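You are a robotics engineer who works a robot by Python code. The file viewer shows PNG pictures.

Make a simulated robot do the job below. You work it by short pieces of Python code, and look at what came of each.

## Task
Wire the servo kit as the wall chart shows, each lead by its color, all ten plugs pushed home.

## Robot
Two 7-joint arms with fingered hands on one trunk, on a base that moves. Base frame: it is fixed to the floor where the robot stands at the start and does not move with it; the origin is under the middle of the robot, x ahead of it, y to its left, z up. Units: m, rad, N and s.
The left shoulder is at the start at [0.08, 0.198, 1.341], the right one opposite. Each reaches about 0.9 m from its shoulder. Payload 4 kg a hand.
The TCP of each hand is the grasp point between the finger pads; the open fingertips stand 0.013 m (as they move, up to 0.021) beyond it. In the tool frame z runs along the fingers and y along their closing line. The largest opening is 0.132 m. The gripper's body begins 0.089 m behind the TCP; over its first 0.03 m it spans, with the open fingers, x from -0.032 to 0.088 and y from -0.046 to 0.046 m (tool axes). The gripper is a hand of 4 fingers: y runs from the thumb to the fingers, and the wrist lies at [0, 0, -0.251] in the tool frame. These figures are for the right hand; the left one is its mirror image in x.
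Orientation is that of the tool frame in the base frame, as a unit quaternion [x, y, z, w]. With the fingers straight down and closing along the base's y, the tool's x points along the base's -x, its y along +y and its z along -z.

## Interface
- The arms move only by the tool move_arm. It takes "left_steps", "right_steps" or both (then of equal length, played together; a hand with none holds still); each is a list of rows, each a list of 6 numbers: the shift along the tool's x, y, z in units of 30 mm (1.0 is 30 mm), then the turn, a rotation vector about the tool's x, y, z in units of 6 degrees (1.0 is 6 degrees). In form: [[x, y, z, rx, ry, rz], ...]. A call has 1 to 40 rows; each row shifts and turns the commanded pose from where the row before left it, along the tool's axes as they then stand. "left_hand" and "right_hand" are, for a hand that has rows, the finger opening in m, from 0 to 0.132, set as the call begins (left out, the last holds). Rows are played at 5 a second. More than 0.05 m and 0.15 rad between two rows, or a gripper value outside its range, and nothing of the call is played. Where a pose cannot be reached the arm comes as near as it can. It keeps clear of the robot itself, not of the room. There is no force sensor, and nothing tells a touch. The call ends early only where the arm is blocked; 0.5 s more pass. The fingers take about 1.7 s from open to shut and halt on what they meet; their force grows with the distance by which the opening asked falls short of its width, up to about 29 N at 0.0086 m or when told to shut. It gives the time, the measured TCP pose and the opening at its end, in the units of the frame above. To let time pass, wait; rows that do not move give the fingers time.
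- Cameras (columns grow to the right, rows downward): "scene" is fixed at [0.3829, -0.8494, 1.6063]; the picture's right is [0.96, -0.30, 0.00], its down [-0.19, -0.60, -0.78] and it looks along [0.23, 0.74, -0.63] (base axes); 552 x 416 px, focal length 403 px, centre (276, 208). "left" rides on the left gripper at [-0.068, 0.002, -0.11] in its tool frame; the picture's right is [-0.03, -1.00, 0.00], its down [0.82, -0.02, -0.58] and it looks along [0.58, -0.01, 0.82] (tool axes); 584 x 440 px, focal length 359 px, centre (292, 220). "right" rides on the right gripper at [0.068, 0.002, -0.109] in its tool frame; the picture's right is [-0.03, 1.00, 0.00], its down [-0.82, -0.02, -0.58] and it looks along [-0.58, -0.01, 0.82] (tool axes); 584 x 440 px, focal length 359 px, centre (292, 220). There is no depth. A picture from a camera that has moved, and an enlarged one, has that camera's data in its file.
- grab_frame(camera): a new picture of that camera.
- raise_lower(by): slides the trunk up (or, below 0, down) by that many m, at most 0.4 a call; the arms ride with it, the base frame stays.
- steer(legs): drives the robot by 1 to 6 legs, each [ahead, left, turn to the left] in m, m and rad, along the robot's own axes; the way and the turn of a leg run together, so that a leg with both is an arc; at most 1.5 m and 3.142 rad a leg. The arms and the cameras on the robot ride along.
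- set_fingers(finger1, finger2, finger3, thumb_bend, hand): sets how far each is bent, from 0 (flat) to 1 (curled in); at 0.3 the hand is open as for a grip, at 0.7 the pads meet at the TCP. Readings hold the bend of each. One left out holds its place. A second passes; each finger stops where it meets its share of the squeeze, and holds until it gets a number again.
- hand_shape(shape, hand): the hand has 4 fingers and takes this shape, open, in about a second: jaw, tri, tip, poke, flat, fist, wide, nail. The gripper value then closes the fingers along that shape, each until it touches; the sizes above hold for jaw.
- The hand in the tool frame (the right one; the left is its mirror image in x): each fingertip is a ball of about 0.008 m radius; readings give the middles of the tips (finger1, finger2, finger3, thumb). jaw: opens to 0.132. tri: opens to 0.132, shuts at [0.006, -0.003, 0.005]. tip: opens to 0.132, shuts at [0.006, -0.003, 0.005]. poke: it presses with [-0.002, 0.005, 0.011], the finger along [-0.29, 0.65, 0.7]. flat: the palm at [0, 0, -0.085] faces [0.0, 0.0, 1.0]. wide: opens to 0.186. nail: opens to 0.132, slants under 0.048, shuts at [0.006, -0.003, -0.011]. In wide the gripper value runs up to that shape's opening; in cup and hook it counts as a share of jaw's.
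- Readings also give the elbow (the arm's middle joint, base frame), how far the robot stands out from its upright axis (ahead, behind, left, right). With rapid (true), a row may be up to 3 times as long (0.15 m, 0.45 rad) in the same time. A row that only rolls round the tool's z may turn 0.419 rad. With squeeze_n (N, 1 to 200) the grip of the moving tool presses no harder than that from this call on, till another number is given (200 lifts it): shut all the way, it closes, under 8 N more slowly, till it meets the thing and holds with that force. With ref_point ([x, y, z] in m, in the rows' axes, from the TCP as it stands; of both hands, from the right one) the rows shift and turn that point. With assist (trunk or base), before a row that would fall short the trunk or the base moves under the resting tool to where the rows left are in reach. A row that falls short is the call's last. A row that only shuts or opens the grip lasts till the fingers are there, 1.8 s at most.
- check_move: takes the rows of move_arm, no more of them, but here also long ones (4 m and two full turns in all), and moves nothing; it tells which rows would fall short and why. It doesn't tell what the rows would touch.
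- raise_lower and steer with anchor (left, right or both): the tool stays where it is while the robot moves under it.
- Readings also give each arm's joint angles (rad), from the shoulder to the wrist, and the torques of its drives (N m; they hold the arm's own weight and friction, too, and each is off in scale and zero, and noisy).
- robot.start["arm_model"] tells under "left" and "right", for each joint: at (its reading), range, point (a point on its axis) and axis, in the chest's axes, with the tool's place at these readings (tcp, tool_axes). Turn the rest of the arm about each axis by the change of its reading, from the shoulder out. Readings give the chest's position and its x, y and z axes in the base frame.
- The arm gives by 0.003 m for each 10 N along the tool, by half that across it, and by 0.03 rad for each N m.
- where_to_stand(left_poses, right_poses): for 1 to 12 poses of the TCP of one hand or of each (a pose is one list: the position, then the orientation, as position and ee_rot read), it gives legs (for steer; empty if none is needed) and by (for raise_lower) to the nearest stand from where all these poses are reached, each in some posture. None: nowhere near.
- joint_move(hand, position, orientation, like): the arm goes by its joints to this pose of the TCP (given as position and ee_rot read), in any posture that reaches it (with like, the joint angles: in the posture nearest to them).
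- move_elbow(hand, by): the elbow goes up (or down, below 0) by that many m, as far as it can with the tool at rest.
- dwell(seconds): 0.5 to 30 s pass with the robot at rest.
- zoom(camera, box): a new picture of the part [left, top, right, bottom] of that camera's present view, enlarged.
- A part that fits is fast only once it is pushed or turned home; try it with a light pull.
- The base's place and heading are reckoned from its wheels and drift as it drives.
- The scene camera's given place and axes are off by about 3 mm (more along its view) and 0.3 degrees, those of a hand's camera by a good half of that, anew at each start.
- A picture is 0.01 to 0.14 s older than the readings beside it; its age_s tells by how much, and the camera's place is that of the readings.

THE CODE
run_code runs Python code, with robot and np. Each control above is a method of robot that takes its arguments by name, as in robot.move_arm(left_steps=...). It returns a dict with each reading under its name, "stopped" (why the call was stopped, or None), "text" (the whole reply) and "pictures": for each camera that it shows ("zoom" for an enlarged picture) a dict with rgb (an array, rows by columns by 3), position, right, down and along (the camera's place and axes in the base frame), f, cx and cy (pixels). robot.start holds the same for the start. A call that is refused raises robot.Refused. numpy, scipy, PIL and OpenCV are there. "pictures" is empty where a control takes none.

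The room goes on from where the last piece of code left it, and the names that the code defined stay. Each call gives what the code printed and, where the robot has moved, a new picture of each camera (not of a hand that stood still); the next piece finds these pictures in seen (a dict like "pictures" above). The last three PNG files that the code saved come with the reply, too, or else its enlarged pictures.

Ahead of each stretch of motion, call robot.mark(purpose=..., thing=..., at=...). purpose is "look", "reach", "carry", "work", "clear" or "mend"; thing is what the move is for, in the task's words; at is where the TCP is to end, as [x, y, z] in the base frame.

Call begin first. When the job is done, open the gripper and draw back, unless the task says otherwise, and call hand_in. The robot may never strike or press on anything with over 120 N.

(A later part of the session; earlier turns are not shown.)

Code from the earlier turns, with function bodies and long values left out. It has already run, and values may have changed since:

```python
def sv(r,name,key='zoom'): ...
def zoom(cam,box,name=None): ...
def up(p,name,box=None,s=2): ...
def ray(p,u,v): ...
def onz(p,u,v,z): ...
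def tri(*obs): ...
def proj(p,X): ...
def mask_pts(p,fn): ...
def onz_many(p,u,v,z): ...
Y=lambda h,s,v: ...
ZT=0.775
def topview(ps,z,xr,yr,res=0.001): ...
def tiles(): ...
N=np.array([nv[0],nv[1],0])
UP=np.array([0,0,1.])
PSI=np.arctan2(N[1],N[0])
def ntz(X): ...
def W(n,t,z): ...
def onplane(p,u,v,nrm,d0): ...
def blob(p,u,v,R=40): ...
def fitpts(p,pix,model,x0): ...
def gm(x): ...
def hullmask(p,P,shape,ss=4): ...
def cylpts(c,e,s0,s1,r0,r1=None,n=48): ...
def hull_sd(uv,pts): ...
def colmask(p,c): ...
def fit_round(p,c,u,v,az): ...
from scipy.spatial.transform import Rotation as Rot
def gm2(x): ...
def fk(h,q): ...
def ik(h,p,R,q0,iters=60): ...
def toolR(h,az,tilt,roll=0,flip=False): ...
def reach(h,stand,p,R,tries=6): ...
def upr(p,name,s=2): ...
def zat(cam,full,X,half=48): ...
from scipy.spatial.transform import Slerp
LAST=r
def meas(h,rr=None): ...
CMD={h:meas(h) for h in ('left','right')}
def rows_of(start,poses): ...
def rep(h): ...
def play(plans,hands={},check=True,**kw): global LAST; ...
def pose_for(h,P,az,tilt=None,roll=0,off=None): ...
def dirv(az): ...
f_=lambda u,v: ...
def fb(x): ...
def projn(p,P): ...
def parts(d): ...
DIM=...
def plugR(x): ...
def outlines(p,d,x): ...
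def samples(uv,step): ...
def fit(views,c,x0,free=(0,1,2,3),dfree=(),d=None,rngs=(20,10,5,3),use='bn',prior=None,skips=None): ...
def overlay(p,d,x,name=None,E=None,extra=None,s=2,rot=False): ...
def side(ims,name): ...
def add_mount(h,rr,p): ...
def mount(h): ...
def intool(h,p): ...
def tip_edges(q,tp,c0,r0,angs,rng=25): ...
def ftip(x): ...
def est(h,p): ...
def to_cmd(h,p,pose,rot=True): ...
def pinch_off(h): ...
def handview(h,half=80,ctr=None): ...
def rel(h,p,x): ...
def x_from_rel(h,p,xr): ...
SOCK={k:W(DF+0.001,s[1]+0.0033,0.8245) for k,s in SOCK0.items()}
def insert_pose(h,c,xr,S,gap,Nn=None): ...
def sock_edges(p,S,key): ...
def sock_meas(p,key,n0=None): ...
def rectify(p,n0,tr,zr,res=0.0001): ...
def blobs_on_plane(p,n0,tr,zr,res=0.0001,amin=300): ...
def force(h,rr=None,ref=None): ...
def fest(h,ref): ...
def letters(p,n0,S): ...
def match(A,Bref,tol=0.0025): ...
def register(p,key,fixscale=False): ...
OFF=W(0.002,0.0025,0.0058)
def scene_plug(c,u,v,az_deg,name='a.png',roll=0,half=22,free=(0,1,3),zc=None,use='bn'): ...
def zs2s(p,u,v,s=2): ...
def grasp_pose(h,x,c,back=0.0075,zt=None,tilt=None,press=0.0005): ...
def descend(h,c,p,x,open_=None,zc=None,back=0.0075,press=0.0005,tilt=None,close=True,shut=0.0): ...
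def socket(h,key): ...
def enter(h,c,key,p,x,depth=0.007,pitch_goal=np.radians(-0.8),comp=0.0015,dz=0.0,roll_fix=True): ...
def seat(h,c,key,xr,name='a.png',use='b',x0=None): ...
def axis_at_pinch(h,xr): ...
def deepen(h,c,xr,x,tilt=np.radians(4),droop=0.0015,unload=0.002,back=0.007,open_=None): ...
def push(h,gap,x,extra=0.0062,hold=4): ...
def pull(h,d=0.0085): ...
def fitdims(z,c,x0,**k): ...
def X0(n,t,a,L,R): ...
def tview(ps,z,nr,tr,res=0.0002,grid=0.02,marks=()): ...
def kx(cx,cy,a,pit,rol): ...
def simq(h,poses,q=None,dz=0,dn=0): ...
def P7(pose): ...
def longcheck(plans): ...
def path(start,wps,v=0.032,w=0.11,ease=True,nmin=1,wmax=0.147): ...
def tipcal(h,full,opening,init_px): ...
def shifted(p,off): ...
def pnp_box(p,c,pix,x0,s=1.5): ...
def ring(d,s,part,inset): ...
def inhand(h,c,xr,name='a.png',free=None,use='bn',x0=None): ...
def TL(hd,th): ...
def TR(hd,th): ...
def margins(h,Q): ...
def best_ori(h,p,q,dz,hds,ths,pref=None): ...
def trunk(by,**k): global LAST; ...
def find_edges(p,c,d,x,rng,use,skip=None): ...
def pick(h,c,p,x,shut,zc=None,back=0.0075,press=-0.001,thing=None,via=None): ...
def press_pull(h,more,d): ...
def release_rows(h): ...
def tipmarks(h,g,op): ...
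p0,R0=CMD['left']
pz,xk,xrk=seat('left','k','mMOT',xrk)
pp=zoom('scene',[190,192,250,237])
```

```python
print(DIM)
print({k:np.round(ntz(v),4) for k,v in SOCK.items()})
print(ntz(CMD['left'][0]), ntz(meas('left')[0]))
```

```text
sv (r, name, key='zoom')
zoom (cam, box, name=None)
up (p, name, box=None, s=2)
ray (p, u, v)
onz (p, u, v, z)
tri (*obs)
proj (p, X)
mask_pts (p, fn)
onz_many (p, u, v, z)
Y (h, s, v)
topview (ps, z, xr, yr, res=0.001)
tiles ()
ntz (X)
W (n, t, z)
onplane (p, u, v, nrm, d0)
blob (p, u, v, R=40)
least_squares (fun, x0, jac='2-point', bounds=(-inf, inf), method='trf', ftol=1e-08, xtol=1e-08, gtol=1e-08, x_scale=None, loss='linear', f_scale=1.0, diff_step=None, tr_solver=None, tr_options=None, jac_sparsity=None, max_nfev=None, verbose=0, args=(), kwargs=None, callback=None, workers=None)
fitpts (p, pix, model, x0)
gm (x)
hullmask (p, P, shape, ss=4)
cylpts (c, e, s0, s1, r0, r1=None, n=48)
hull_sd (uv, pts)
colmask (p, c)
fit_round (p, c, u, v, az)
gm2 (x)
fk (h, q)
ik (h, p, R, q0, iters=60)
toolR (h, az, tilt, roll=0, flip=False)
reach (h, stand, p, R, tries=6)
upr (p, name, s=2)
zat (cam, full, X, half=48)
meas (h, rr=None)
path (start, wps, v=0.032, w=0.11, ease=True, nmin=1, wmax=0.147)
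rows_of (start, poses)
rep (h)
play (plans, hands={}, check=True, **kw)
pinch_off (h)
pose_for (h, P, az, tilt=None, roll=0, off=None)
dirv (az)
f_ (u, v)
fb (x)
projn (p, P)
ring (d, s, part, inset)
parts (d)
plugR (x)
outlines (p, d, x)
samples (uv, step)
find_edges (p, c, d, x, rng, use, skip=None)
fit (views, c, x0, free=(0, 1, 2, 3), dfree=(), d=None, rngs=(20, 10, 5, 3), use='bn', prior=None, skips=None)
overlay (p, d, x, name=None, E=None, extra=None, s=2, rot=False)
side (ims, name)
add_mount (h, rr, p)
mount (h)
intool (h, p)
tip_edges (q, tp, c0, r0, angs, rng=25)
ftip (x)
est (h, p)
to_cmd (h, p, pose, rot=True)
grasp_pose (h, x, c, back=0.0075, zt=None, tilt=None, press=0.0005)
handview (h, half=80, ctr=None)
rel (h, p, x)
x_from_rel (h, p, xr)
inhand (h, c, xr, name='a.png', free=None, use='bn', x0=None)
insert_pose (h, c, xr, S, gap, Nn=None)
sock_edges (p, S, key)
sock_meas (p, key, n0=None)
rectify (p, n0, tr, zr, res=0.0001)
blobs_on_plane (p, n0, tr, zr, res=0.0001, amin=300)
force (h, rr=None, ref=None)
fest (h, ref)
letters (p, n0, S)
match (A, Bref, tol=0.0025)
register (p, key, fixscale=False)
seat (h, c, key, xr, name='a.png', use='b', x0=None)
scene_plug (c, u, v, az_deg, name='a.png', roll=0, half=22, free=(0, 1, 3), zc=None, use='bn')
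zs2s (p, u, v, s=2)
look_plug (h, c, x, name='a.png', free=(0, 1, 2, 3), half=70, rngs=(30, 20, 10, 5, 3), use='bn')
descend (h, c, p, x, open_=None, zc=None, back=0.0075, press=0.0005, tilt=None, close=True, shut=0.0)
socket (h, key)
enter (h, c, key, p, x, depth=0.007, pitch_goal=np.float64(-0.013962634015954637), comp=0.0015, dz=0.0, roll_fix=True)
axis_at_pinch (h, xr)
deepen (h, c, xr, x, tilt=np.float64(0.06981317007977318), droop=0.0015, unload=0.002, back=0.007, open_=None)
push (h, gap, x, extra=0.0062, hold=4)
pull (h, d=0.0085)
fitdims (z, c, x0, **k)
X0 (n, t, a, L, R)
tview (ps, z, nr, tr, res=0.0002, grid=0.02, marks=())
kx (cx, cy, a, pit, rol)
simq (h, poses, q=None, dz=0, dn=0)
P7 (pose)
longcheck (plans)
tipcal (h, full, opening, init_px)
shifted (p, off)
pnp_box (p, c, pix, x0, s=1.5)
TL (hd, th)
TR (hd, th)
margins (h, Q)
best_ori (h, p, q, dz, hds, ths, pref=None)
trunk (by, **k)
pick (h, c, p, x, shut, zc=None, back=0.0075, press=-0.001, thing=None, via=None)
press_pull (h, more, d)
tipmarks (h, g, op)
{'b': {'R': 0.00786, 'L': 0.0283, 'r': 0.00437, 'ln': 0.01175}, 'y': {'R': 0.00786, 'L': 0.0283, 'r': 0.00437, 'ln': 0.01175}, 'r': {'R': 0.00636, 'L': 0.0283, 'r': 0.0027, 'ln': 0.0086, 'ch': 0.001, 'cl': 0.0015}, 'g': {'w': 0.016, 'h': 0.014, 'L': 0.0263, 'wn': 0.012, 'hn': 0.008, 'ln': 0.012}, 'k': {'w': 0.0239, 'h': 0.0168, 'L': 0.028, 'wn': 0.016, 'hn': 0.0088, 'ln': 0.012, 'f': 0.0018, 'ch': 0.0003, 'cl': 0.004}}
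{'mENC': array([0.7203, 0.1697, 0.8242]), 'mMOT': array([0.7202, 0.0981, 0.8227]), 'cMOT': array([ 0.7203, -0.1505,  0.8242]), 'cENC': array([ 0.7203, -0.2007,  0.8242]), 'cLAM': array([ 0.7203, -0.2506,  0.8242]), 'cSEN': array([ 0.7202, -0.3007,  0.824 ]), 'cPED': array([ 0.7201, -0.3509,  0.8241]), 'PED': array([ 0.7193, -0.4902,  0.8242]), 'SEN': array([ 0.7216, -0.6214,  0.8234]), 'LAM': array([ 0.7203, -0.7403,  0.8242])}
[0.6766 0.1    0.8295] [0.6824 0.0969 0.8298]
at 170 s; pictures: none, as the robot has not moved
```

```python
S0=robot.grab_frame(camera='scene')['pictures']['scene']
up(S0,'s.png',s=2)
pp=zoom('scene',[170,170,310,275],'z.png')
```

```text
at 170 s; pictures: s.png, z.png
```

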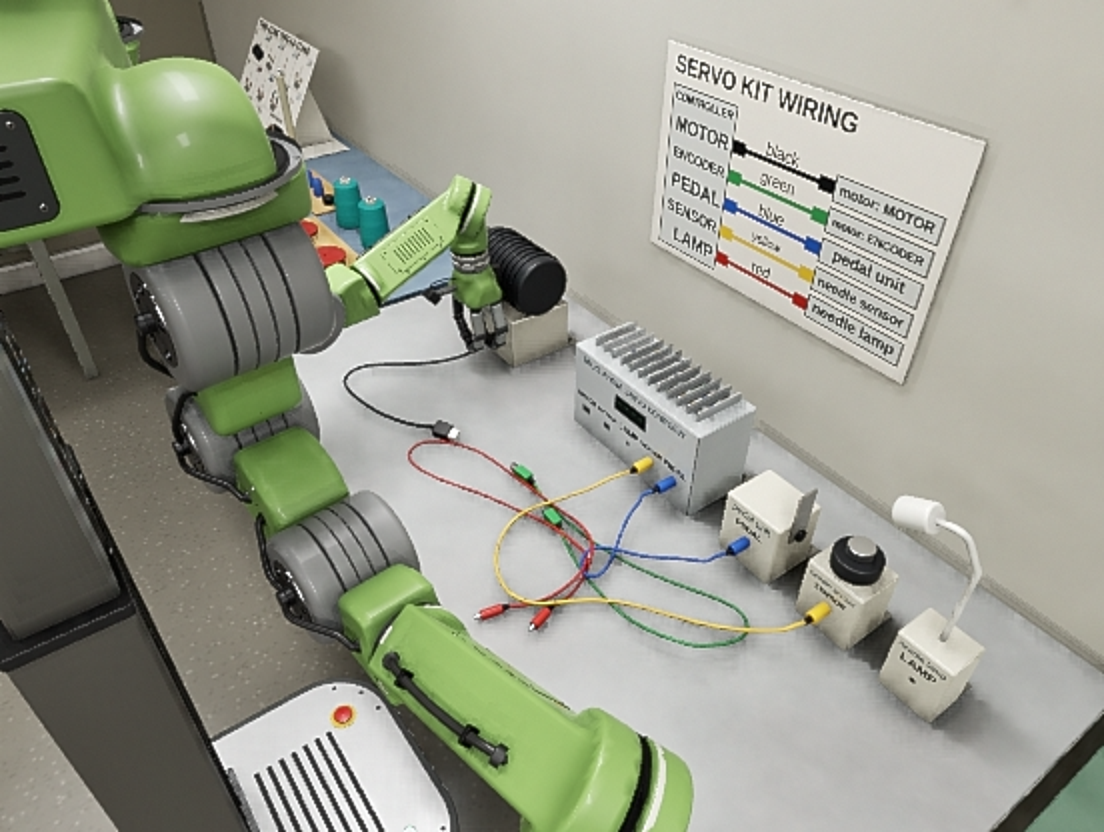

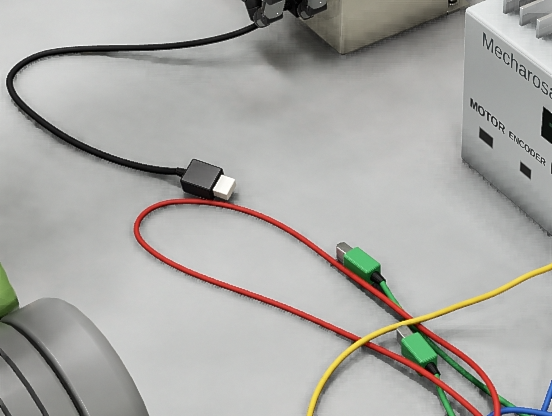

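```python
pp=zoom('scene',[198,198,246,234]); up(pp,'z.png',s=2)
```

```text
at 170 s; pictures: z.png
```

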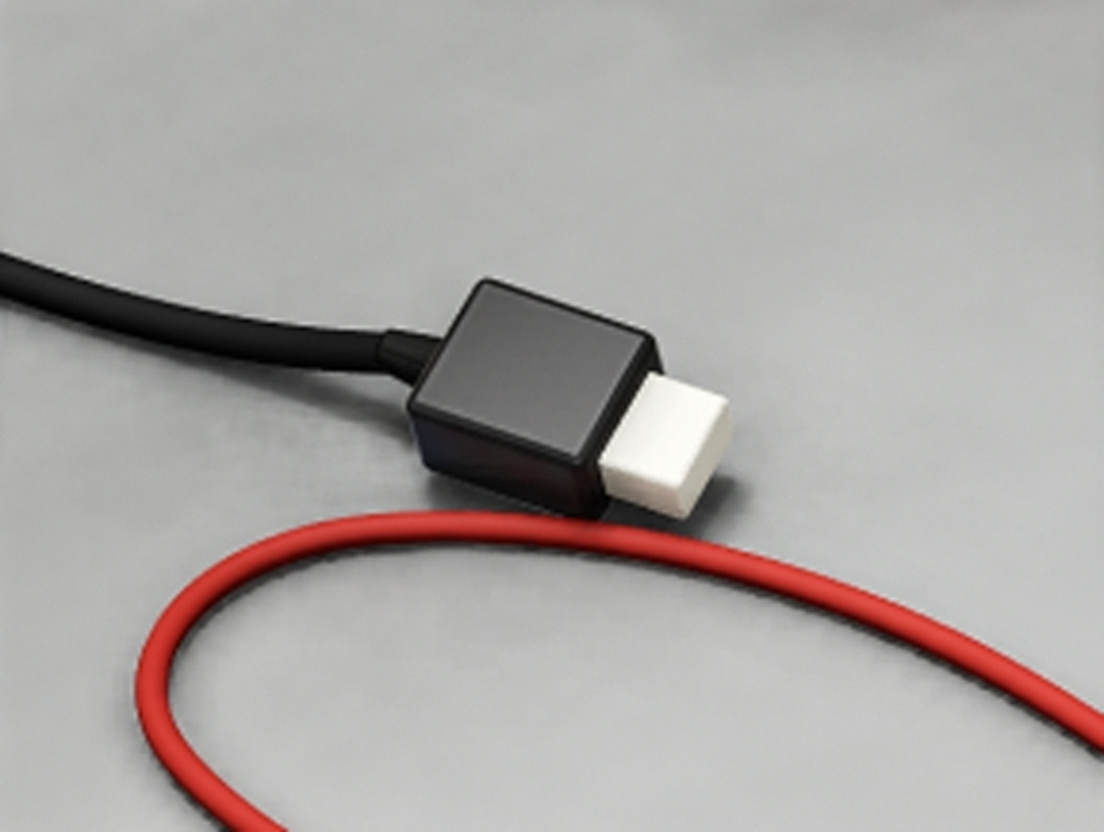

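```python
x0=np.r_[W(0.54,-0.035,ZT+.009),PSI+np.radians(-50),0,0]
x=pnp_box(pp,'k',dict(trl=(485,281),trr=(409,403),tfl=(653,334),tfr=(580,463),brr=(424,465),bfr=(596,519),nr=(678,487),nl=(729,397)),x0,s=2)
print(ntz(x[:3]),np.degrees([x[3]-PSI,x[4],x[5]]))
x,_=fit([pp],'k',x,free=(0,1,2,3,4,5),rngs=(6,4,3))
print(ntz(x[:3]),np.degrees([x[3]-PSI,x[4],x[5]]),fit.rms)
overlay(pp,DIM['k'],x,'a.png',fit.E[0],s=1.5)
Rp=plugR(x); d=DIM['k']
for a in (0,-d['L']):
  for b in (-1,1): print(ntz(x[:3]+Rp@np.array([a,b*d['w']/2,-d['h']/2])))
# slide along ray to rest on the table
o=np.array(pp['position']); low=min((x[:3]+Rp@np.array([a,b*d['w']/2,-d['h']/2]))[2] for a in (0,-d['L']) for b in (-1,1))
k=(x[2]+(ZT-low)-o[2])/(x[2]-o[2]); xk=x.copy(); xk[:3]=o+(x[:3]-o)*k
print('rest',ntz(xk[:3]),'OFF',ntz(OFF))
g=grasp_pose('left',xk,'k',zt=ZT)
p2=zoom('scene',[180,180,270,248])
tview([p2],ZT+0.004,(0.47,0.61),(-0.11,0.05),marks=tipmarks('left',g,0.034)).save('b.png')
```

```text
pnp err 3.0304760856511166
[ 0.5518 -0.0016  0.748 ] [-57.4543   5.0527  16.2304]
[ 0.5339 -0.0384  0.7817] [-57.5301   5.2837  16.6501] 0.21311983623252218
[ 0.5257 -0.0423  0.7703]
[ 0.5453 -0.0306  0.7771]
[ 0.5107 -0.0188  0.7729]
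[ 0.5304 -0.0071  0.7797]
rest [ 0.5314 -0.0435  0.7864] OFF [0.002  0.0025 0.0058]
at 170 s; pictures: a.png, b.png
```

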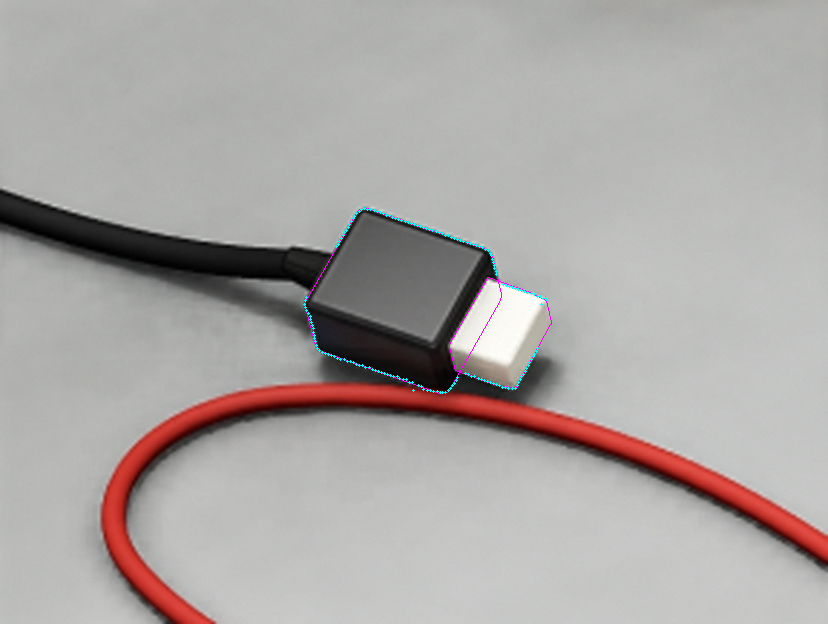

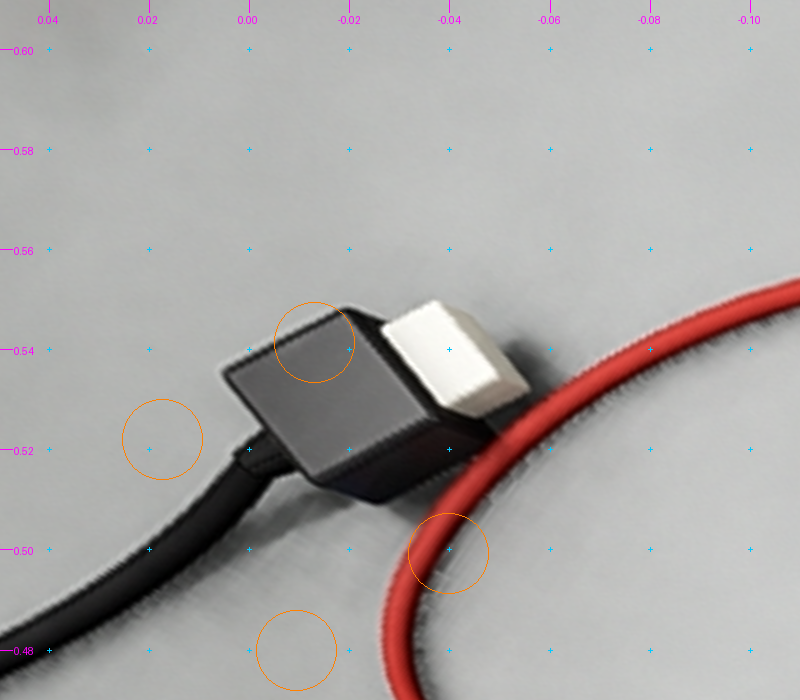

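```python
h='left'; c='k'
xk1=xk.copy(); xk1[:3]+=OFF
def grasp6(h,x,c,back=0.0075,up_=0.002,tilt=0.0,roll=None):
    Rp=plugR(x); P=x[:3]-Rp[:,0]*(DIM[c]['L']-back)+Rp[:,2]*up_
    return pose_for(h,P,x[3],tilt,x[5] if roll is None else roll)
g=grasp6(h,xk1,c,roll=np.radians(15))
print([ntz(g[0]+g[1]@np.array([sx*.018,sy*(.015+.008),.005])) for sx in (1,-1) for sy in (1,-1)])
e=dirv(xk1[3])
pre=(g[0]-0.018*e+0.04*UP,g[1])
p0,R0=CMD[h]
a=(p0+0.0035*N,R0)
rows1=[a,a,(a[0]+0.002*UP,R0)]
up1=(a[0]+0.03*UP-0.008*N,R0)
mid=(W(0.615,0.07,0.875),Rot.from_rotvec(-0.3*UP).as_matrix()@R0)
pl=rows1+path(rows1[-1],[up1,mid,pre],v=0.028,w=0.11)
Q=simq(h,pl); print(len(pl),margins(h,Q))
play({h:pl},check='only')
```

```text
[array([ 0.5033, -0.0361,  0.7901]), array([ 0.5408, -0.0123,  0.802 ]), array([ 0.484 , -0.0057,  0.7901]), array([0.5214, 0.0181, 0.802 ])]
15 (array([1.67, 0.69, 0.68, 0.55, 0.53, 0.18, 2.46]), np.float64(0.0))
15 every row is in reach
left fingertips at the last pose, as now bent (base frame): [[0.461, 0.173, 0.837], [0.48, 0.14, 0.834], [0.5, 0.164, 0.842], [0.466, 0.179, 0.838]]
at 170 s; pictures: scene
```

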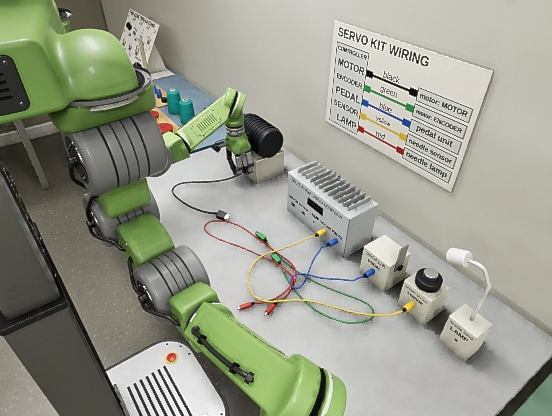

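```python
robot.mark(purpose='clear',thing='black plug in the motor MOTOR socket',at=[float(v) for v in up1[0]])
rows1=[a,a,a,(a[0]+0.002*UP,R0)]
pl=rows1+path(rows1[-1],[up1,mid,pre],v=0.028,w=0.11)
robot.mark(purpose='reach',thing='second black plug',at=[float(v) for v in pre[0]])
play({h:pl},{h:0.032})
f=robot.grab_frame(camera=h)['pictures'][h]; p=zat(h,f,xk1[:3]-plugR(xk1)[:,0]*0.012,80)
overlay(p,DIM['k'],xk1,'a.png',None,s=1.5)
```

```text
left ntz [0.5026 0.0045 0.8436] err mm [ 1.0272 -0.9708  2.7515] rot err deg [ 0.2713 -0.0525 -0.2805] open 0.0326 stopped None chest z 1.3099
at 173 s; pictures: scene, left, a.png
```

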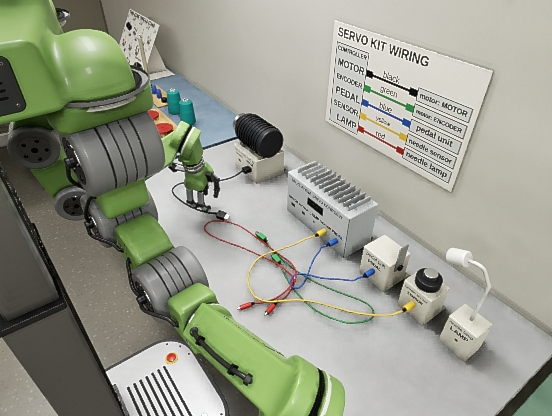

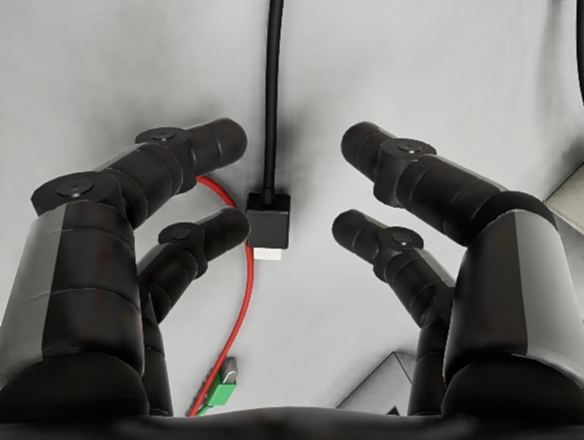

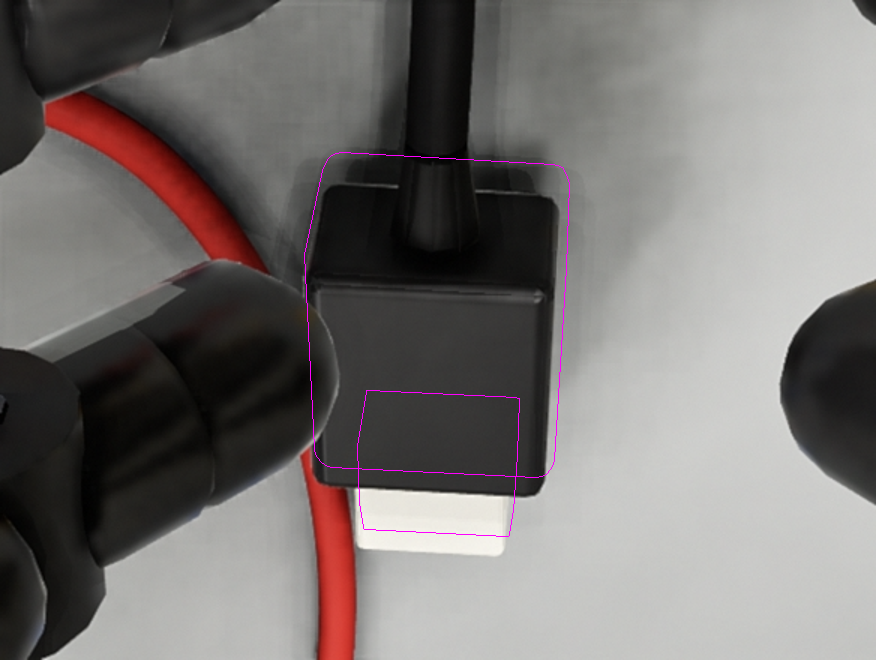

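```python
x=pnp_box(p,'k',dict(trr=(310,284),trl=(553,291),tfr=(314,483),tfl=(543,494),brr=(325,185),brl=(558,197),nr=(359,549),nl=(503,555)),xk1,s=1.5)
print(ntz(x[:3]),np.degrees([x[3]-PSI,x[4],x[5]]))
x[3:6]=xk1[3:6]
x,_=fit([p],'k',x,free=(0,1,2,3),rngs=(10,6,3))
print(ntz(x[:3]),np.degrees([x[3]-PSI,x[4],x[5]]),fit.rms)
x,_=fit([p],'k',x,free=(0,1,2,3,4,5),rngs=(5,3))
print(ntz(x[:3]),np.degrees([x[3]-PSI,x[4],x[5]]),fit.rms)
overlay(p,DIM['k'],x,'a.png',fit.E[0],s=1.5)
Rp=plugR(x); d=DIM['k']; low=min((x[:3]+Rp@np.array([a,b*d['w']/2,-d['h']/2]))[2] for a in (0,-d['L']) for b in (-1,1)); print('low',low, 'est',ntz(est(h,p)[0]))
g=grasp6(h,x,c,up_=0.0025,roll=np.radians(15)); e=dirv(x[3])
g0=(g[0]-0.016*e,g[1])
print([ntz(g[0]+g[1]@np.array([sx*.018,sy*(.015+.008),.005])) for sx in (1,-1) for sy in (1,-1)])
tview([f],low+0.003,(0.46,0.58),(-0.09,0.05),marks=tipmarks(h,g,0.031)+tipmarks(h,g0,0.031)).save('b.png')
```

```text
pnp err 5.3241433879391025
[ 0.5389 -0.048   0.7845] [-58.1292   4.6159  15.4189]
[ 0.5372 -0.0463  0.7873] [-57.6853   5.2837  16.6501] 0.2995429019746041
[ 0.5375 -0.0467  0.7869] [-58.0945   3.7038  16.6802] 0.1509646944446672
low 0.7754831767185408 est [0.5035 0.0046 0.8394]
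[array([ 0.5073, -0.0416,  0.7847]), array([ 0.5451, -0.0181,  0.7966]), array([ 0.4883, -0.011 ,  0.7847]), array([0.526 , 0.0124, 0.7966])]
at 173 s; pictures: a.png, b.png
```

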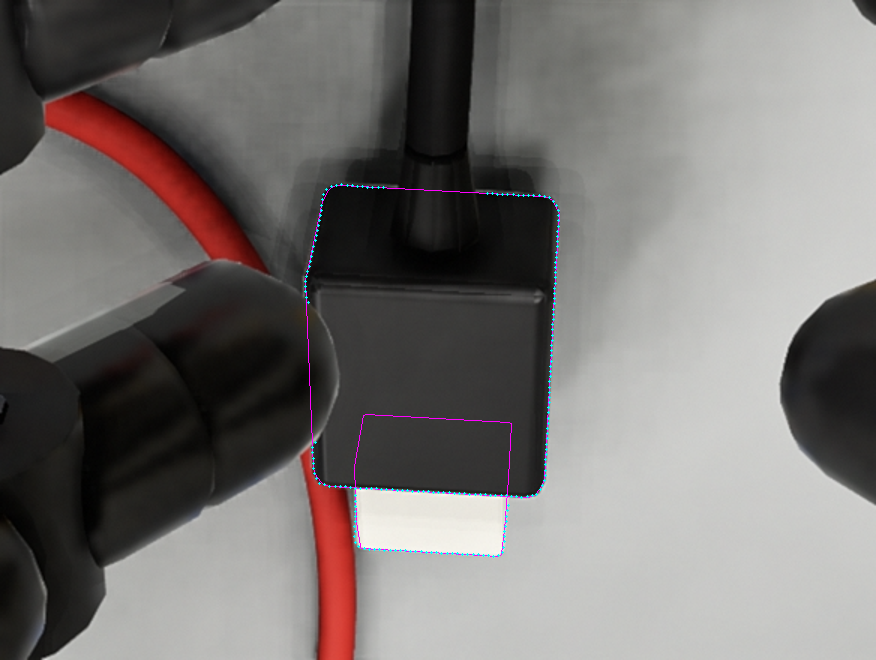

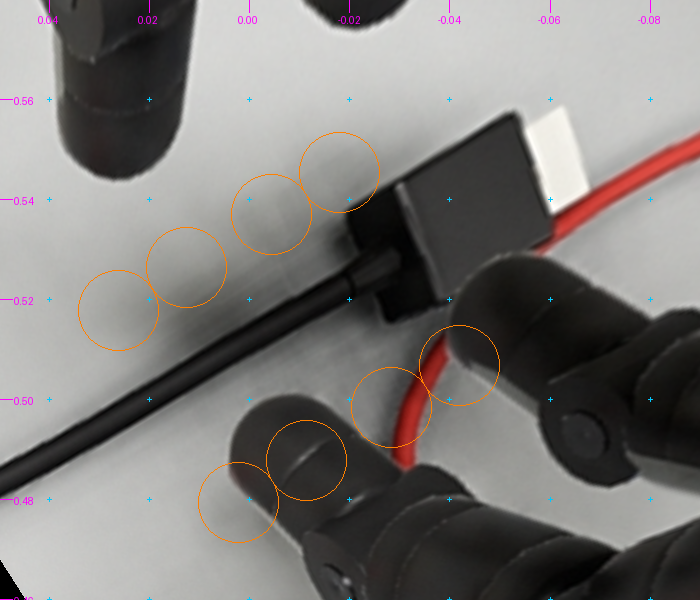

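```python
g=to_cmd(h,p,grasp6(h,x,c,up_=0.0023,roll=np.radians(12.5)),rot=False)
g0=(g[0]-0.026*e+0.0003*UP,g[1])
robot.mark(purpose='reach',thing='second black plug',at=[float(v) for v in g[0]])
tq=LAST[h+'_joint torques']
pl=path(CMD[h],[(g0[0]+0.015*UP,g[1]),g0],v=0.014,w=0.05)+path(g0,[g],v=0.008,ease=False)
play({h:pl},{h:0.032}); print(fest(h,tq))
p=handview(h,90); x1,_=fit([p],c,x,free=(0,1,2,3,4,5),rngs=(20,10,5,3)); overlay(p,DIM[c],x1,'a.png',fit.E[0],s=1.5)
xr=rel(h,p,x1); print(ntz(x1[:3]),np.degrees([x1[3]-PSI,x1[4],x1[5]]),fit.rms,axis_at_pinch(h,xr))
```

```text
left ntz [ 0.5146 -0.0155  0.799 ] err mm [ 0.6106 -1.2558  2.2269] rot err deg [ 0.2629 -0.3496 -0.0252] open 0.0324 stopped None chest z 1.3099
[-2.1042 -0.3761  1.679 ]
[ 0.5133 -0.0381  0.8024] [-89.8719   2.0164  34.7471] 0.8316237772199742 (array([ 0.018 ,  0.011 , -0.0101]), np.float64(-8.847411702213866e-05))
at 175 s; pictures: scene, left, a.png
```

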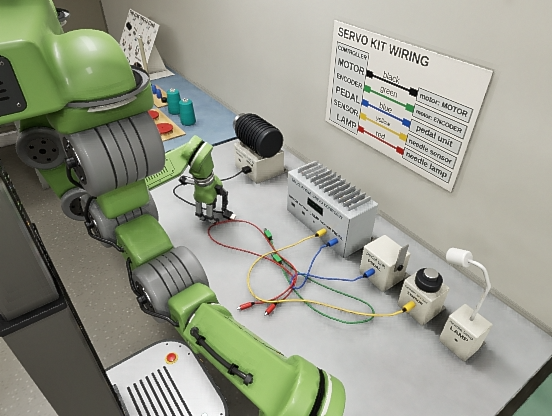

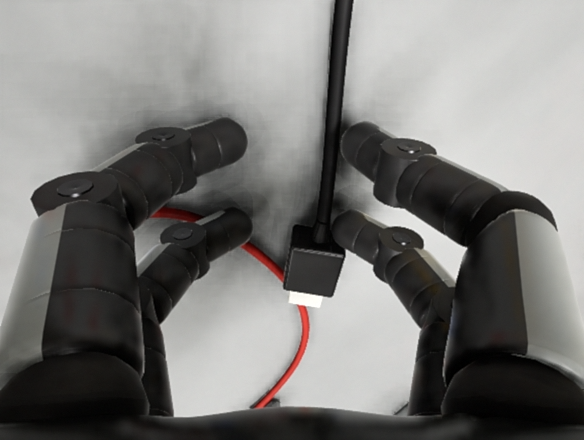

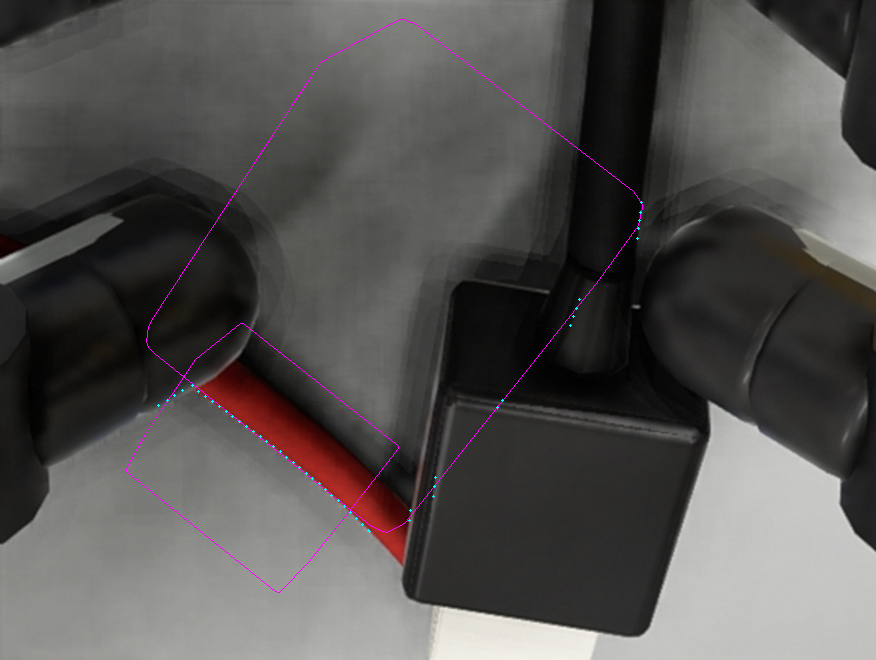

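```python
f=robot.grab_frame(camera=h)['pictures'][h]
p=zoom(h,[230,190,410,326]); up(p,'b.png',s=1.5)
z=zoom('scene',[190,185,290,260]); up(z,'c.png',s=1.5)
```

```text
at 175 s; pictures: b.png, c.png
```

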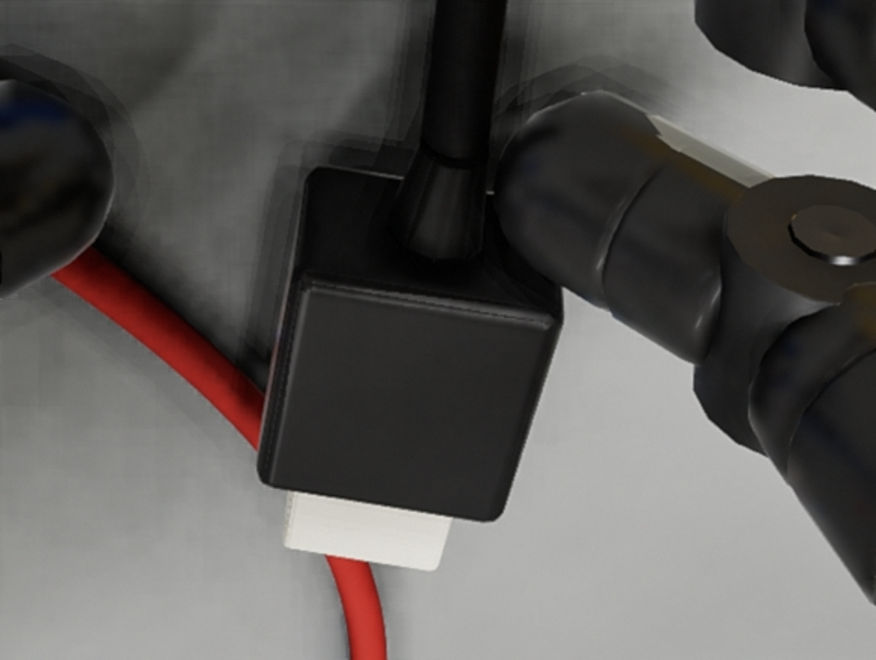

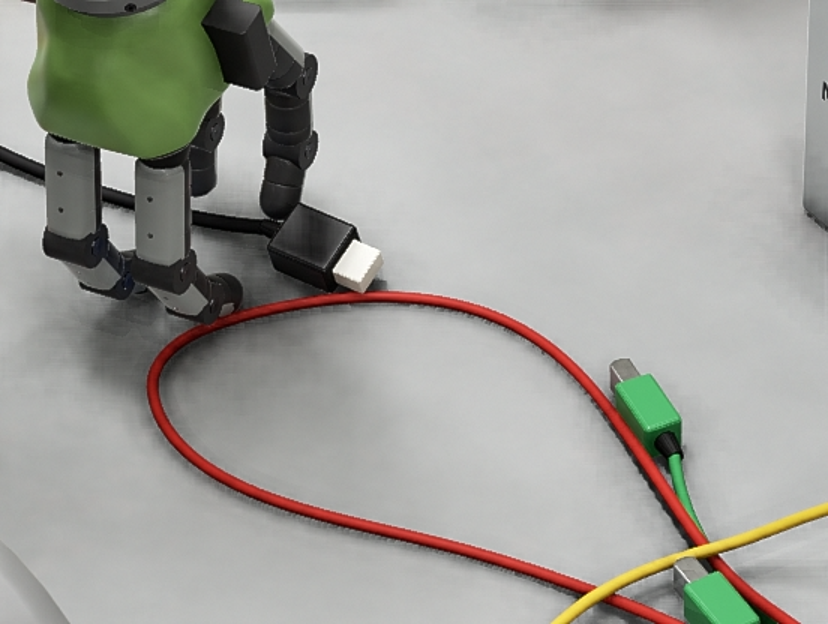

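```python
x=pnp_box(p,'k',dict(trr=(300,274),trl=(562,316),tfr=(258,481),tfl=(500,523),brr=(309,166),nr=(285,547),nl=(436,571)),x,s=1.5)
print(ntz(x[:3]),np.degrees([x[3]-PSI,x[4],x[5]]))
x,_=fit([p],'k',x,free=(0,1,2,3,4,5),rngs=(8,5,3))
print(ntz(x[:3]),np.degrees([x[3]-PSI,x[4],x[5]]),fit.rms)
overlay(p,DIM['k'],x,'a.png',fit.E[0],s=1.5)
Rp=plugR(x); d=DIM['k']; low=min((x[:3]+Rp@np.array([a,b*d['w']/2,-d['h']/2]))[2] for a in (0,-d['L']) for b in (-1,1)); print('low',low, 'est',ntz(est(h,p)[0]))
g=grasp6(h,x,c,up_=0.0023,roll=np.radians(12.5)); e=dirv(x[3])
print([ntz(g[0]+g[1]@np.array([sx*.018,sy*(.015+.008),.005])) for sx in (1,-1) for sy in (1,-1)])
cur=est(h,p); print([ntz(cur[0]+cur[1]@np.array([sx*.018,sy*(.016+.008),.005])) for sx in (1,-1) for sy in (1,-1)])
tview([f],0.7755+0.003,(0.47,0.60),(-0.11,0.03),marks=tipmarks(h,g,0.031)+tipmarks(h,cur,0.032)).save('b.png')
```

```text
pnp err 5.670755693237027
[ 0.5551 -0.058   0.7849] [-64.1355   2.907   16.8969]
[ 0.5536 -0.0567  0.787 ] [-64.2429   3.0435  17.9108] 0.24377550034290607
low 0.775378983593577 est [ 0.5148 -0.016   0.795 ]
[array([ 0.5239, -0.0484,  0.7853]), array([ 0.5643, -0.0289,  0.7953]), array([ 0.5083, -0.016 ,  0.7853]), array([0.5487, 0.0035, 0.7953])]
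[array([ 0.5054, -0.043 ,  0.7848]), array([ 0.5451, -0.0183,  0.7954]), array([ 0.4864, -0.0125,  0.7848]), array([0.5261, 0.0122, 0.7954])]
at 175 s; pictures: a.png, b.png
```

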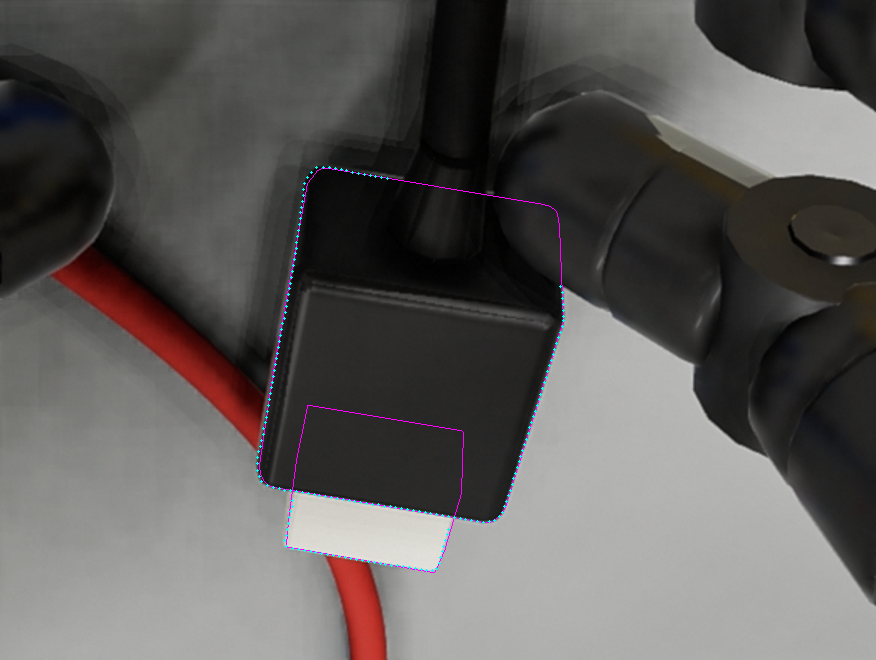

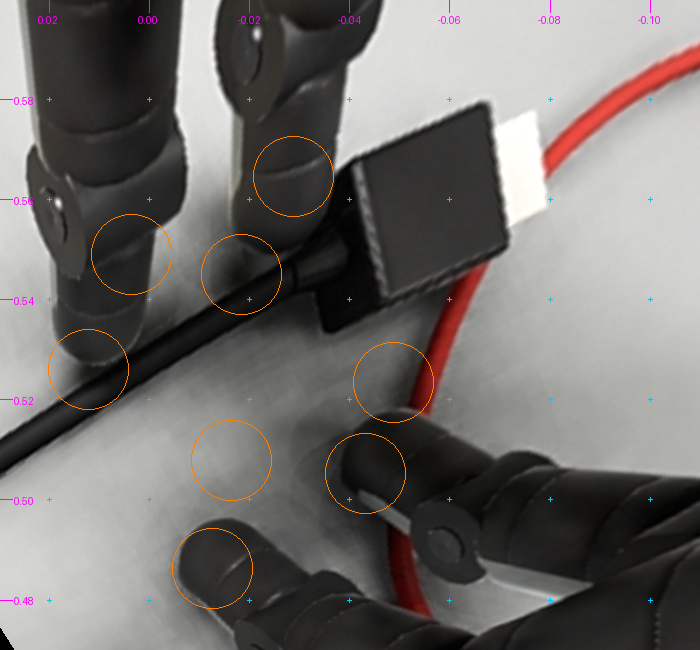

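```python
g=to_cmd(h,p,grasp6(h,x,c,up_=0.0025,roll=np.radians(13.5)),rot=False)
lf=np.cross(UP,e)
robot.mark(purpose='mend',thing='second black plug',at=[float(v) for v in g[0]])
m=(g[0]-0.014*e+0.001*lf+0.0005*UP,g[1])
pl=path(CMD[h],[m],v=0.007,ease=False)+path(m,[g],v=0.007,ease=False)
play({h:pl},{h:0.034}); print(fest(h,tq))
p=handview(h,90); overlay(p,DIM[c],x,'b.png',None,s=1.5)
x1,_=fit([p],c,x,free=(0,1,2,3,4,5),rngs=(20,10,5,3)); overlay(p,DIM[c],x1,'a.png',fit.E[0],s=1.5)
xr=rel(h,p,x1); print(ntz(x1[:3]),np.degrees([x1[3]-PSI,x1[4],x1[5]]),fit.rms,axis_at_pinch(h,xr))
```

```text
left ntz [ 0.5352 -0.023   0.7999] err mm [ 0.9014 -1.8233  2.7439] rot err deg [0.1116 0.0059 0.1743] open 0.0341 stopped None chest z 1.3099
[-0.258  -1.1142 -0.8697]
[ 0.5588 -0.0564  0.7867] [-59.6987   3.0268  18.6529] 0.15726368909639632 (array([ 0.018 , -0.0025,  0.0083]), np.float64(0.021218668414224255))
at 177 s; pictures: scene, left, b.png, a.png
```

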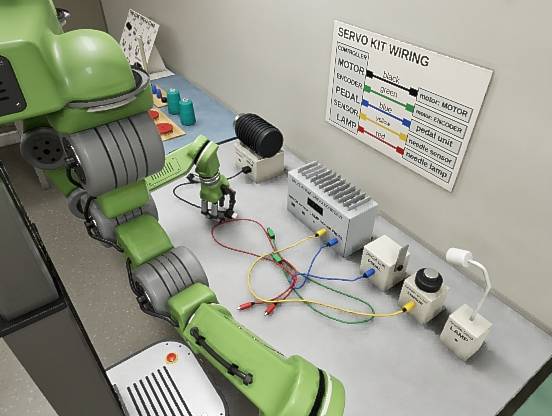

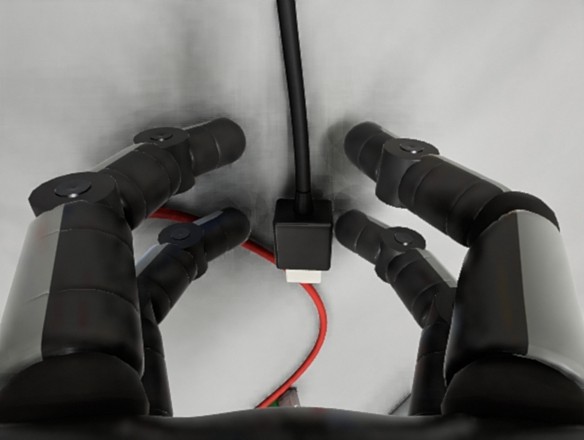

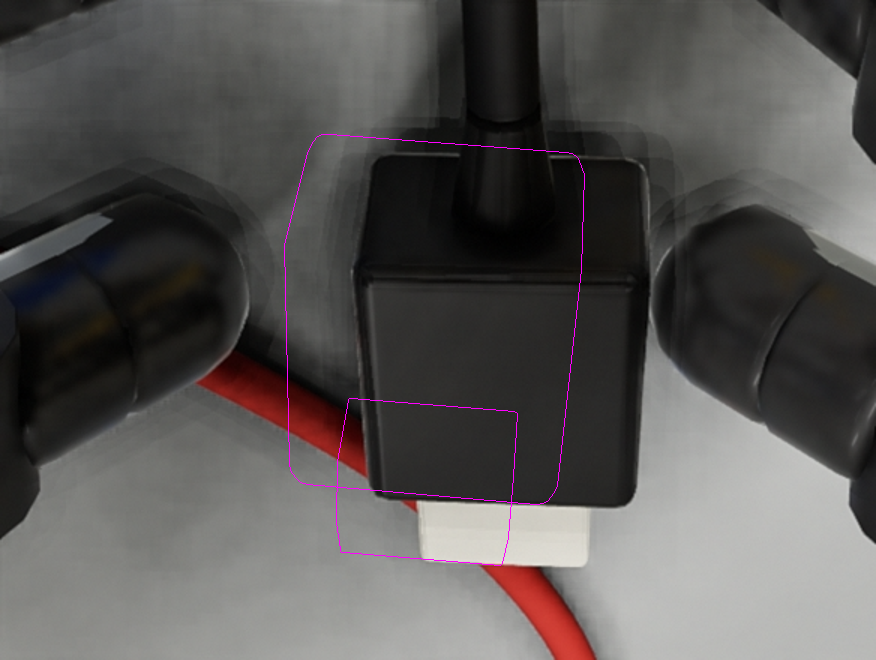

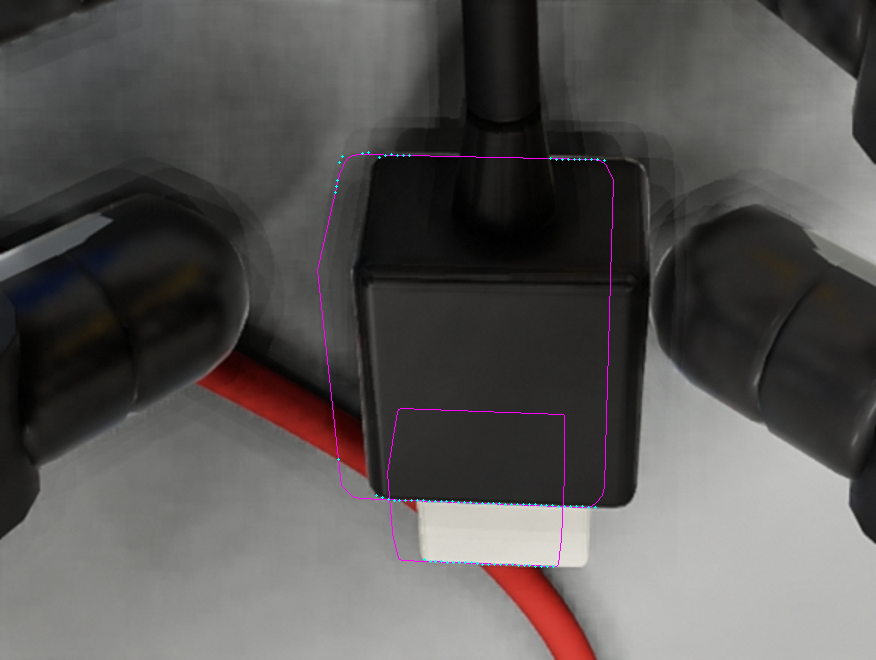

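```python
x=pnp_box(p,'k',dict(trr=(355,268),trl=(646,277),tfr=(371,498),tfl=(634,506),brr=(374,154),brl=(644,159),nr=(421,560),nl=(587,567)),x1,s=1.5)
x,_=fit([p],c,x,free=(0,1,2,3,4,5),rngs=(8,5,3)); xr=rel(h,p,x); print(ntz(x[:3]),np.degrees([x[3]-PSI,x[4],x[5]]),fit.rms,axis_at_pinch(h,xr))
A,s=axis_at_pinch(h,xr)
p0,R0=CMD[h]
R1=Rot.from_rotvec(np.radians(2)*UP).as_matrix()@R0
Pp=p0+R0@pinch_off(h)+R0[:,1]*A[1]*0.7+e*(s-0.0205)-0.0005*UP
g=(Pp-R1@pinch_off(h),R1); print(ntz(g[0]-p0))
robot.mark(purpose='reach',thing='second black plug',at=[float(v) for v in g[0]])
play({h:[g]*5},{h:0.012}); print(fest(h,tq),LAST[h+'_fingertips'])
p,x,xr=inhand(h,c,None,x0=x); print(axis_at_pinch(h,xr))
```

```text
pnp err 4.291530556462817
[ 0.561  -0.0552  0.7875] [-60.486    3.3529  17.4212] 0.19432691469478414 (array([ 0.018 , -0.0054,  0.008 ]), np.float64(0.021062448888925323))
[0.003  0.0008 0.0004]
left ntz [ 0.5365 -0.021   0.8008] err mm [-0.8201 -0.6014  3.2608] rot err deg [-0.0676 -0.2544  0.0053] open 0.02 stopped None chest z 1.3099
[-1.0086  0.0849  2.1848] [[-0.0181, 0.0024, -0.0025], [0.0186, 0.0161, 0.0033], [0.0173, -0.0175, 0.0036], [-0.018, -0.0077, 0.0007]]
plug ntz [ 0.5583 -0.0562  0.7904] yaw/pitch/roll [-61.763    3.0631  17.2708] rms 0.24 in tool [38.695  -0.9135  5.2943] [0.9983 0.0041 0.0575]
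(array([ 0.018 , -0.001 ,  0.0041]), np.float64(0.020729465905141856))
at 179 s; pictures: scene, left, a.png
```

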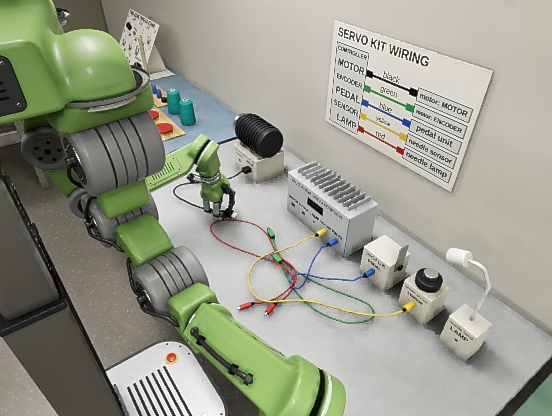

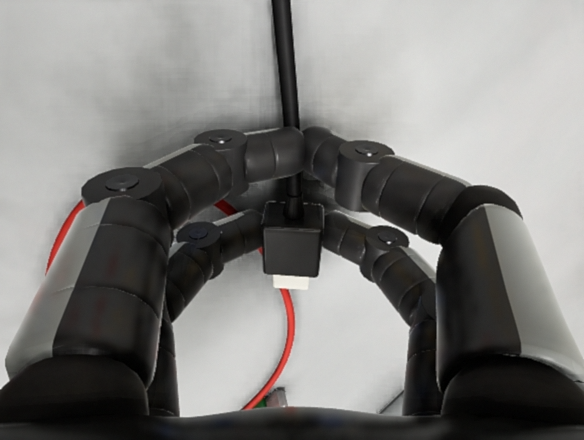

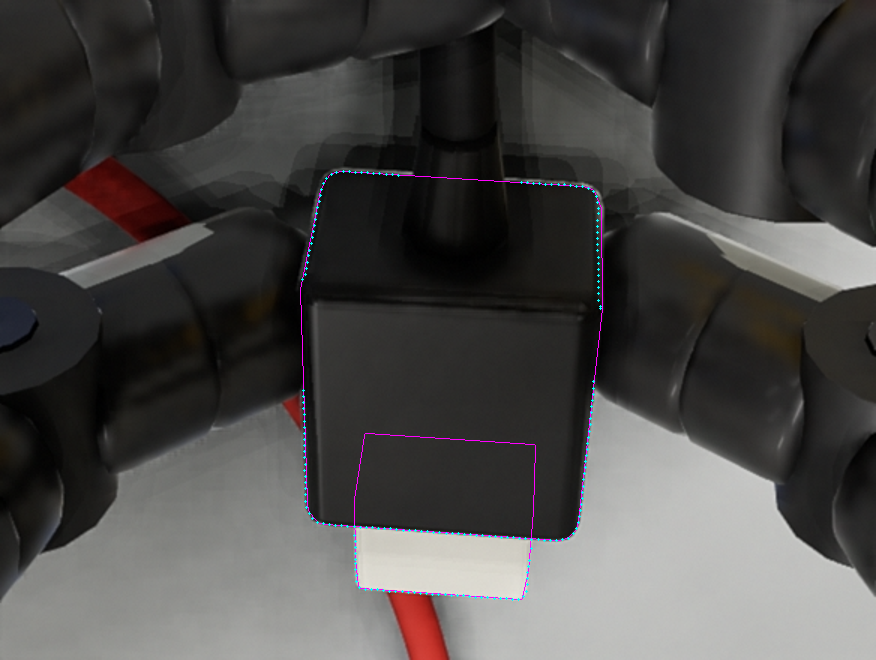

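```python
key='cMOT'
tg=insert_pose(h,c,xr,SOCK[key],0.012+0.017); tg=(tg[0]-0.001*UP,tg[1])
print(ntz(tg[0]),ntz(tg[1][:,2]))
p0,R0=CMD[h]
sl=Slerp([0,1],Rot.from_matrix([R0,tg[1]]))
w1=(p0+0.025*UP,R0); w2=(W(0.59,-0.10,0.862),sl(0.65).as_matrix()); w3=(tg[0]-0.022*N+0.008*UP,tg[1])
pl=path(CMD[h],[w1,w2,w3,tg],v=0.024,w=0.1)
print(len(pl),margins(h,simq(h,pl)))
robot.mark(purpose='carry',thing='second black plug to the controller MOTOR socket',at=[float(v) for v in tg[0]])
play({h:pl},{h:0.0})
p,x,xr=inhand(h,c,xr); print(axis_at_pinch(h,xr))
SOCK[key]=SOCK[key]+est(h,p)[0]-meas(h)[0]
f=robot.grab_frame(camera=h)['pictures'][h]; z=zat(h,f,SOCK[key]+0.007*UP,100); print(proj(z,SOCK[key])); up(z,'b.png',s=1.3)
```

```text
[ 0.6524 -0.1513  0.8263] [ 0.0575 -0.0642 -0.9963]
16 (array([1.5 , 0.83, 0.6 , 0.72, 0.49, 0.28, 1.9 ]), np.float64(0.0))
left ntz [ 0.6559 -0.1514  0.8276] err mm [ 3.4996 -0.0559  1.2774] rot err deg [ 0.04    0.0393 -0.2443] open 0.0194 stopped None chest z 1.3107
plug ntz [ 0.6953 -0.1525  0.8203] yaw/pitch/roll [-0.7209 -1.9859 -0.8889] rms 0.34 in tool [38.5767 -0.4029  4.822 ] [0.9995 0.0182 0.024 ]
(array([ 0.018 , -0.0008,  0.0043]), np.float64(0.02058609435044162))
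[296.7992 186.6563]
at 186 s; pictures: scene, left, a.png, b.png
```

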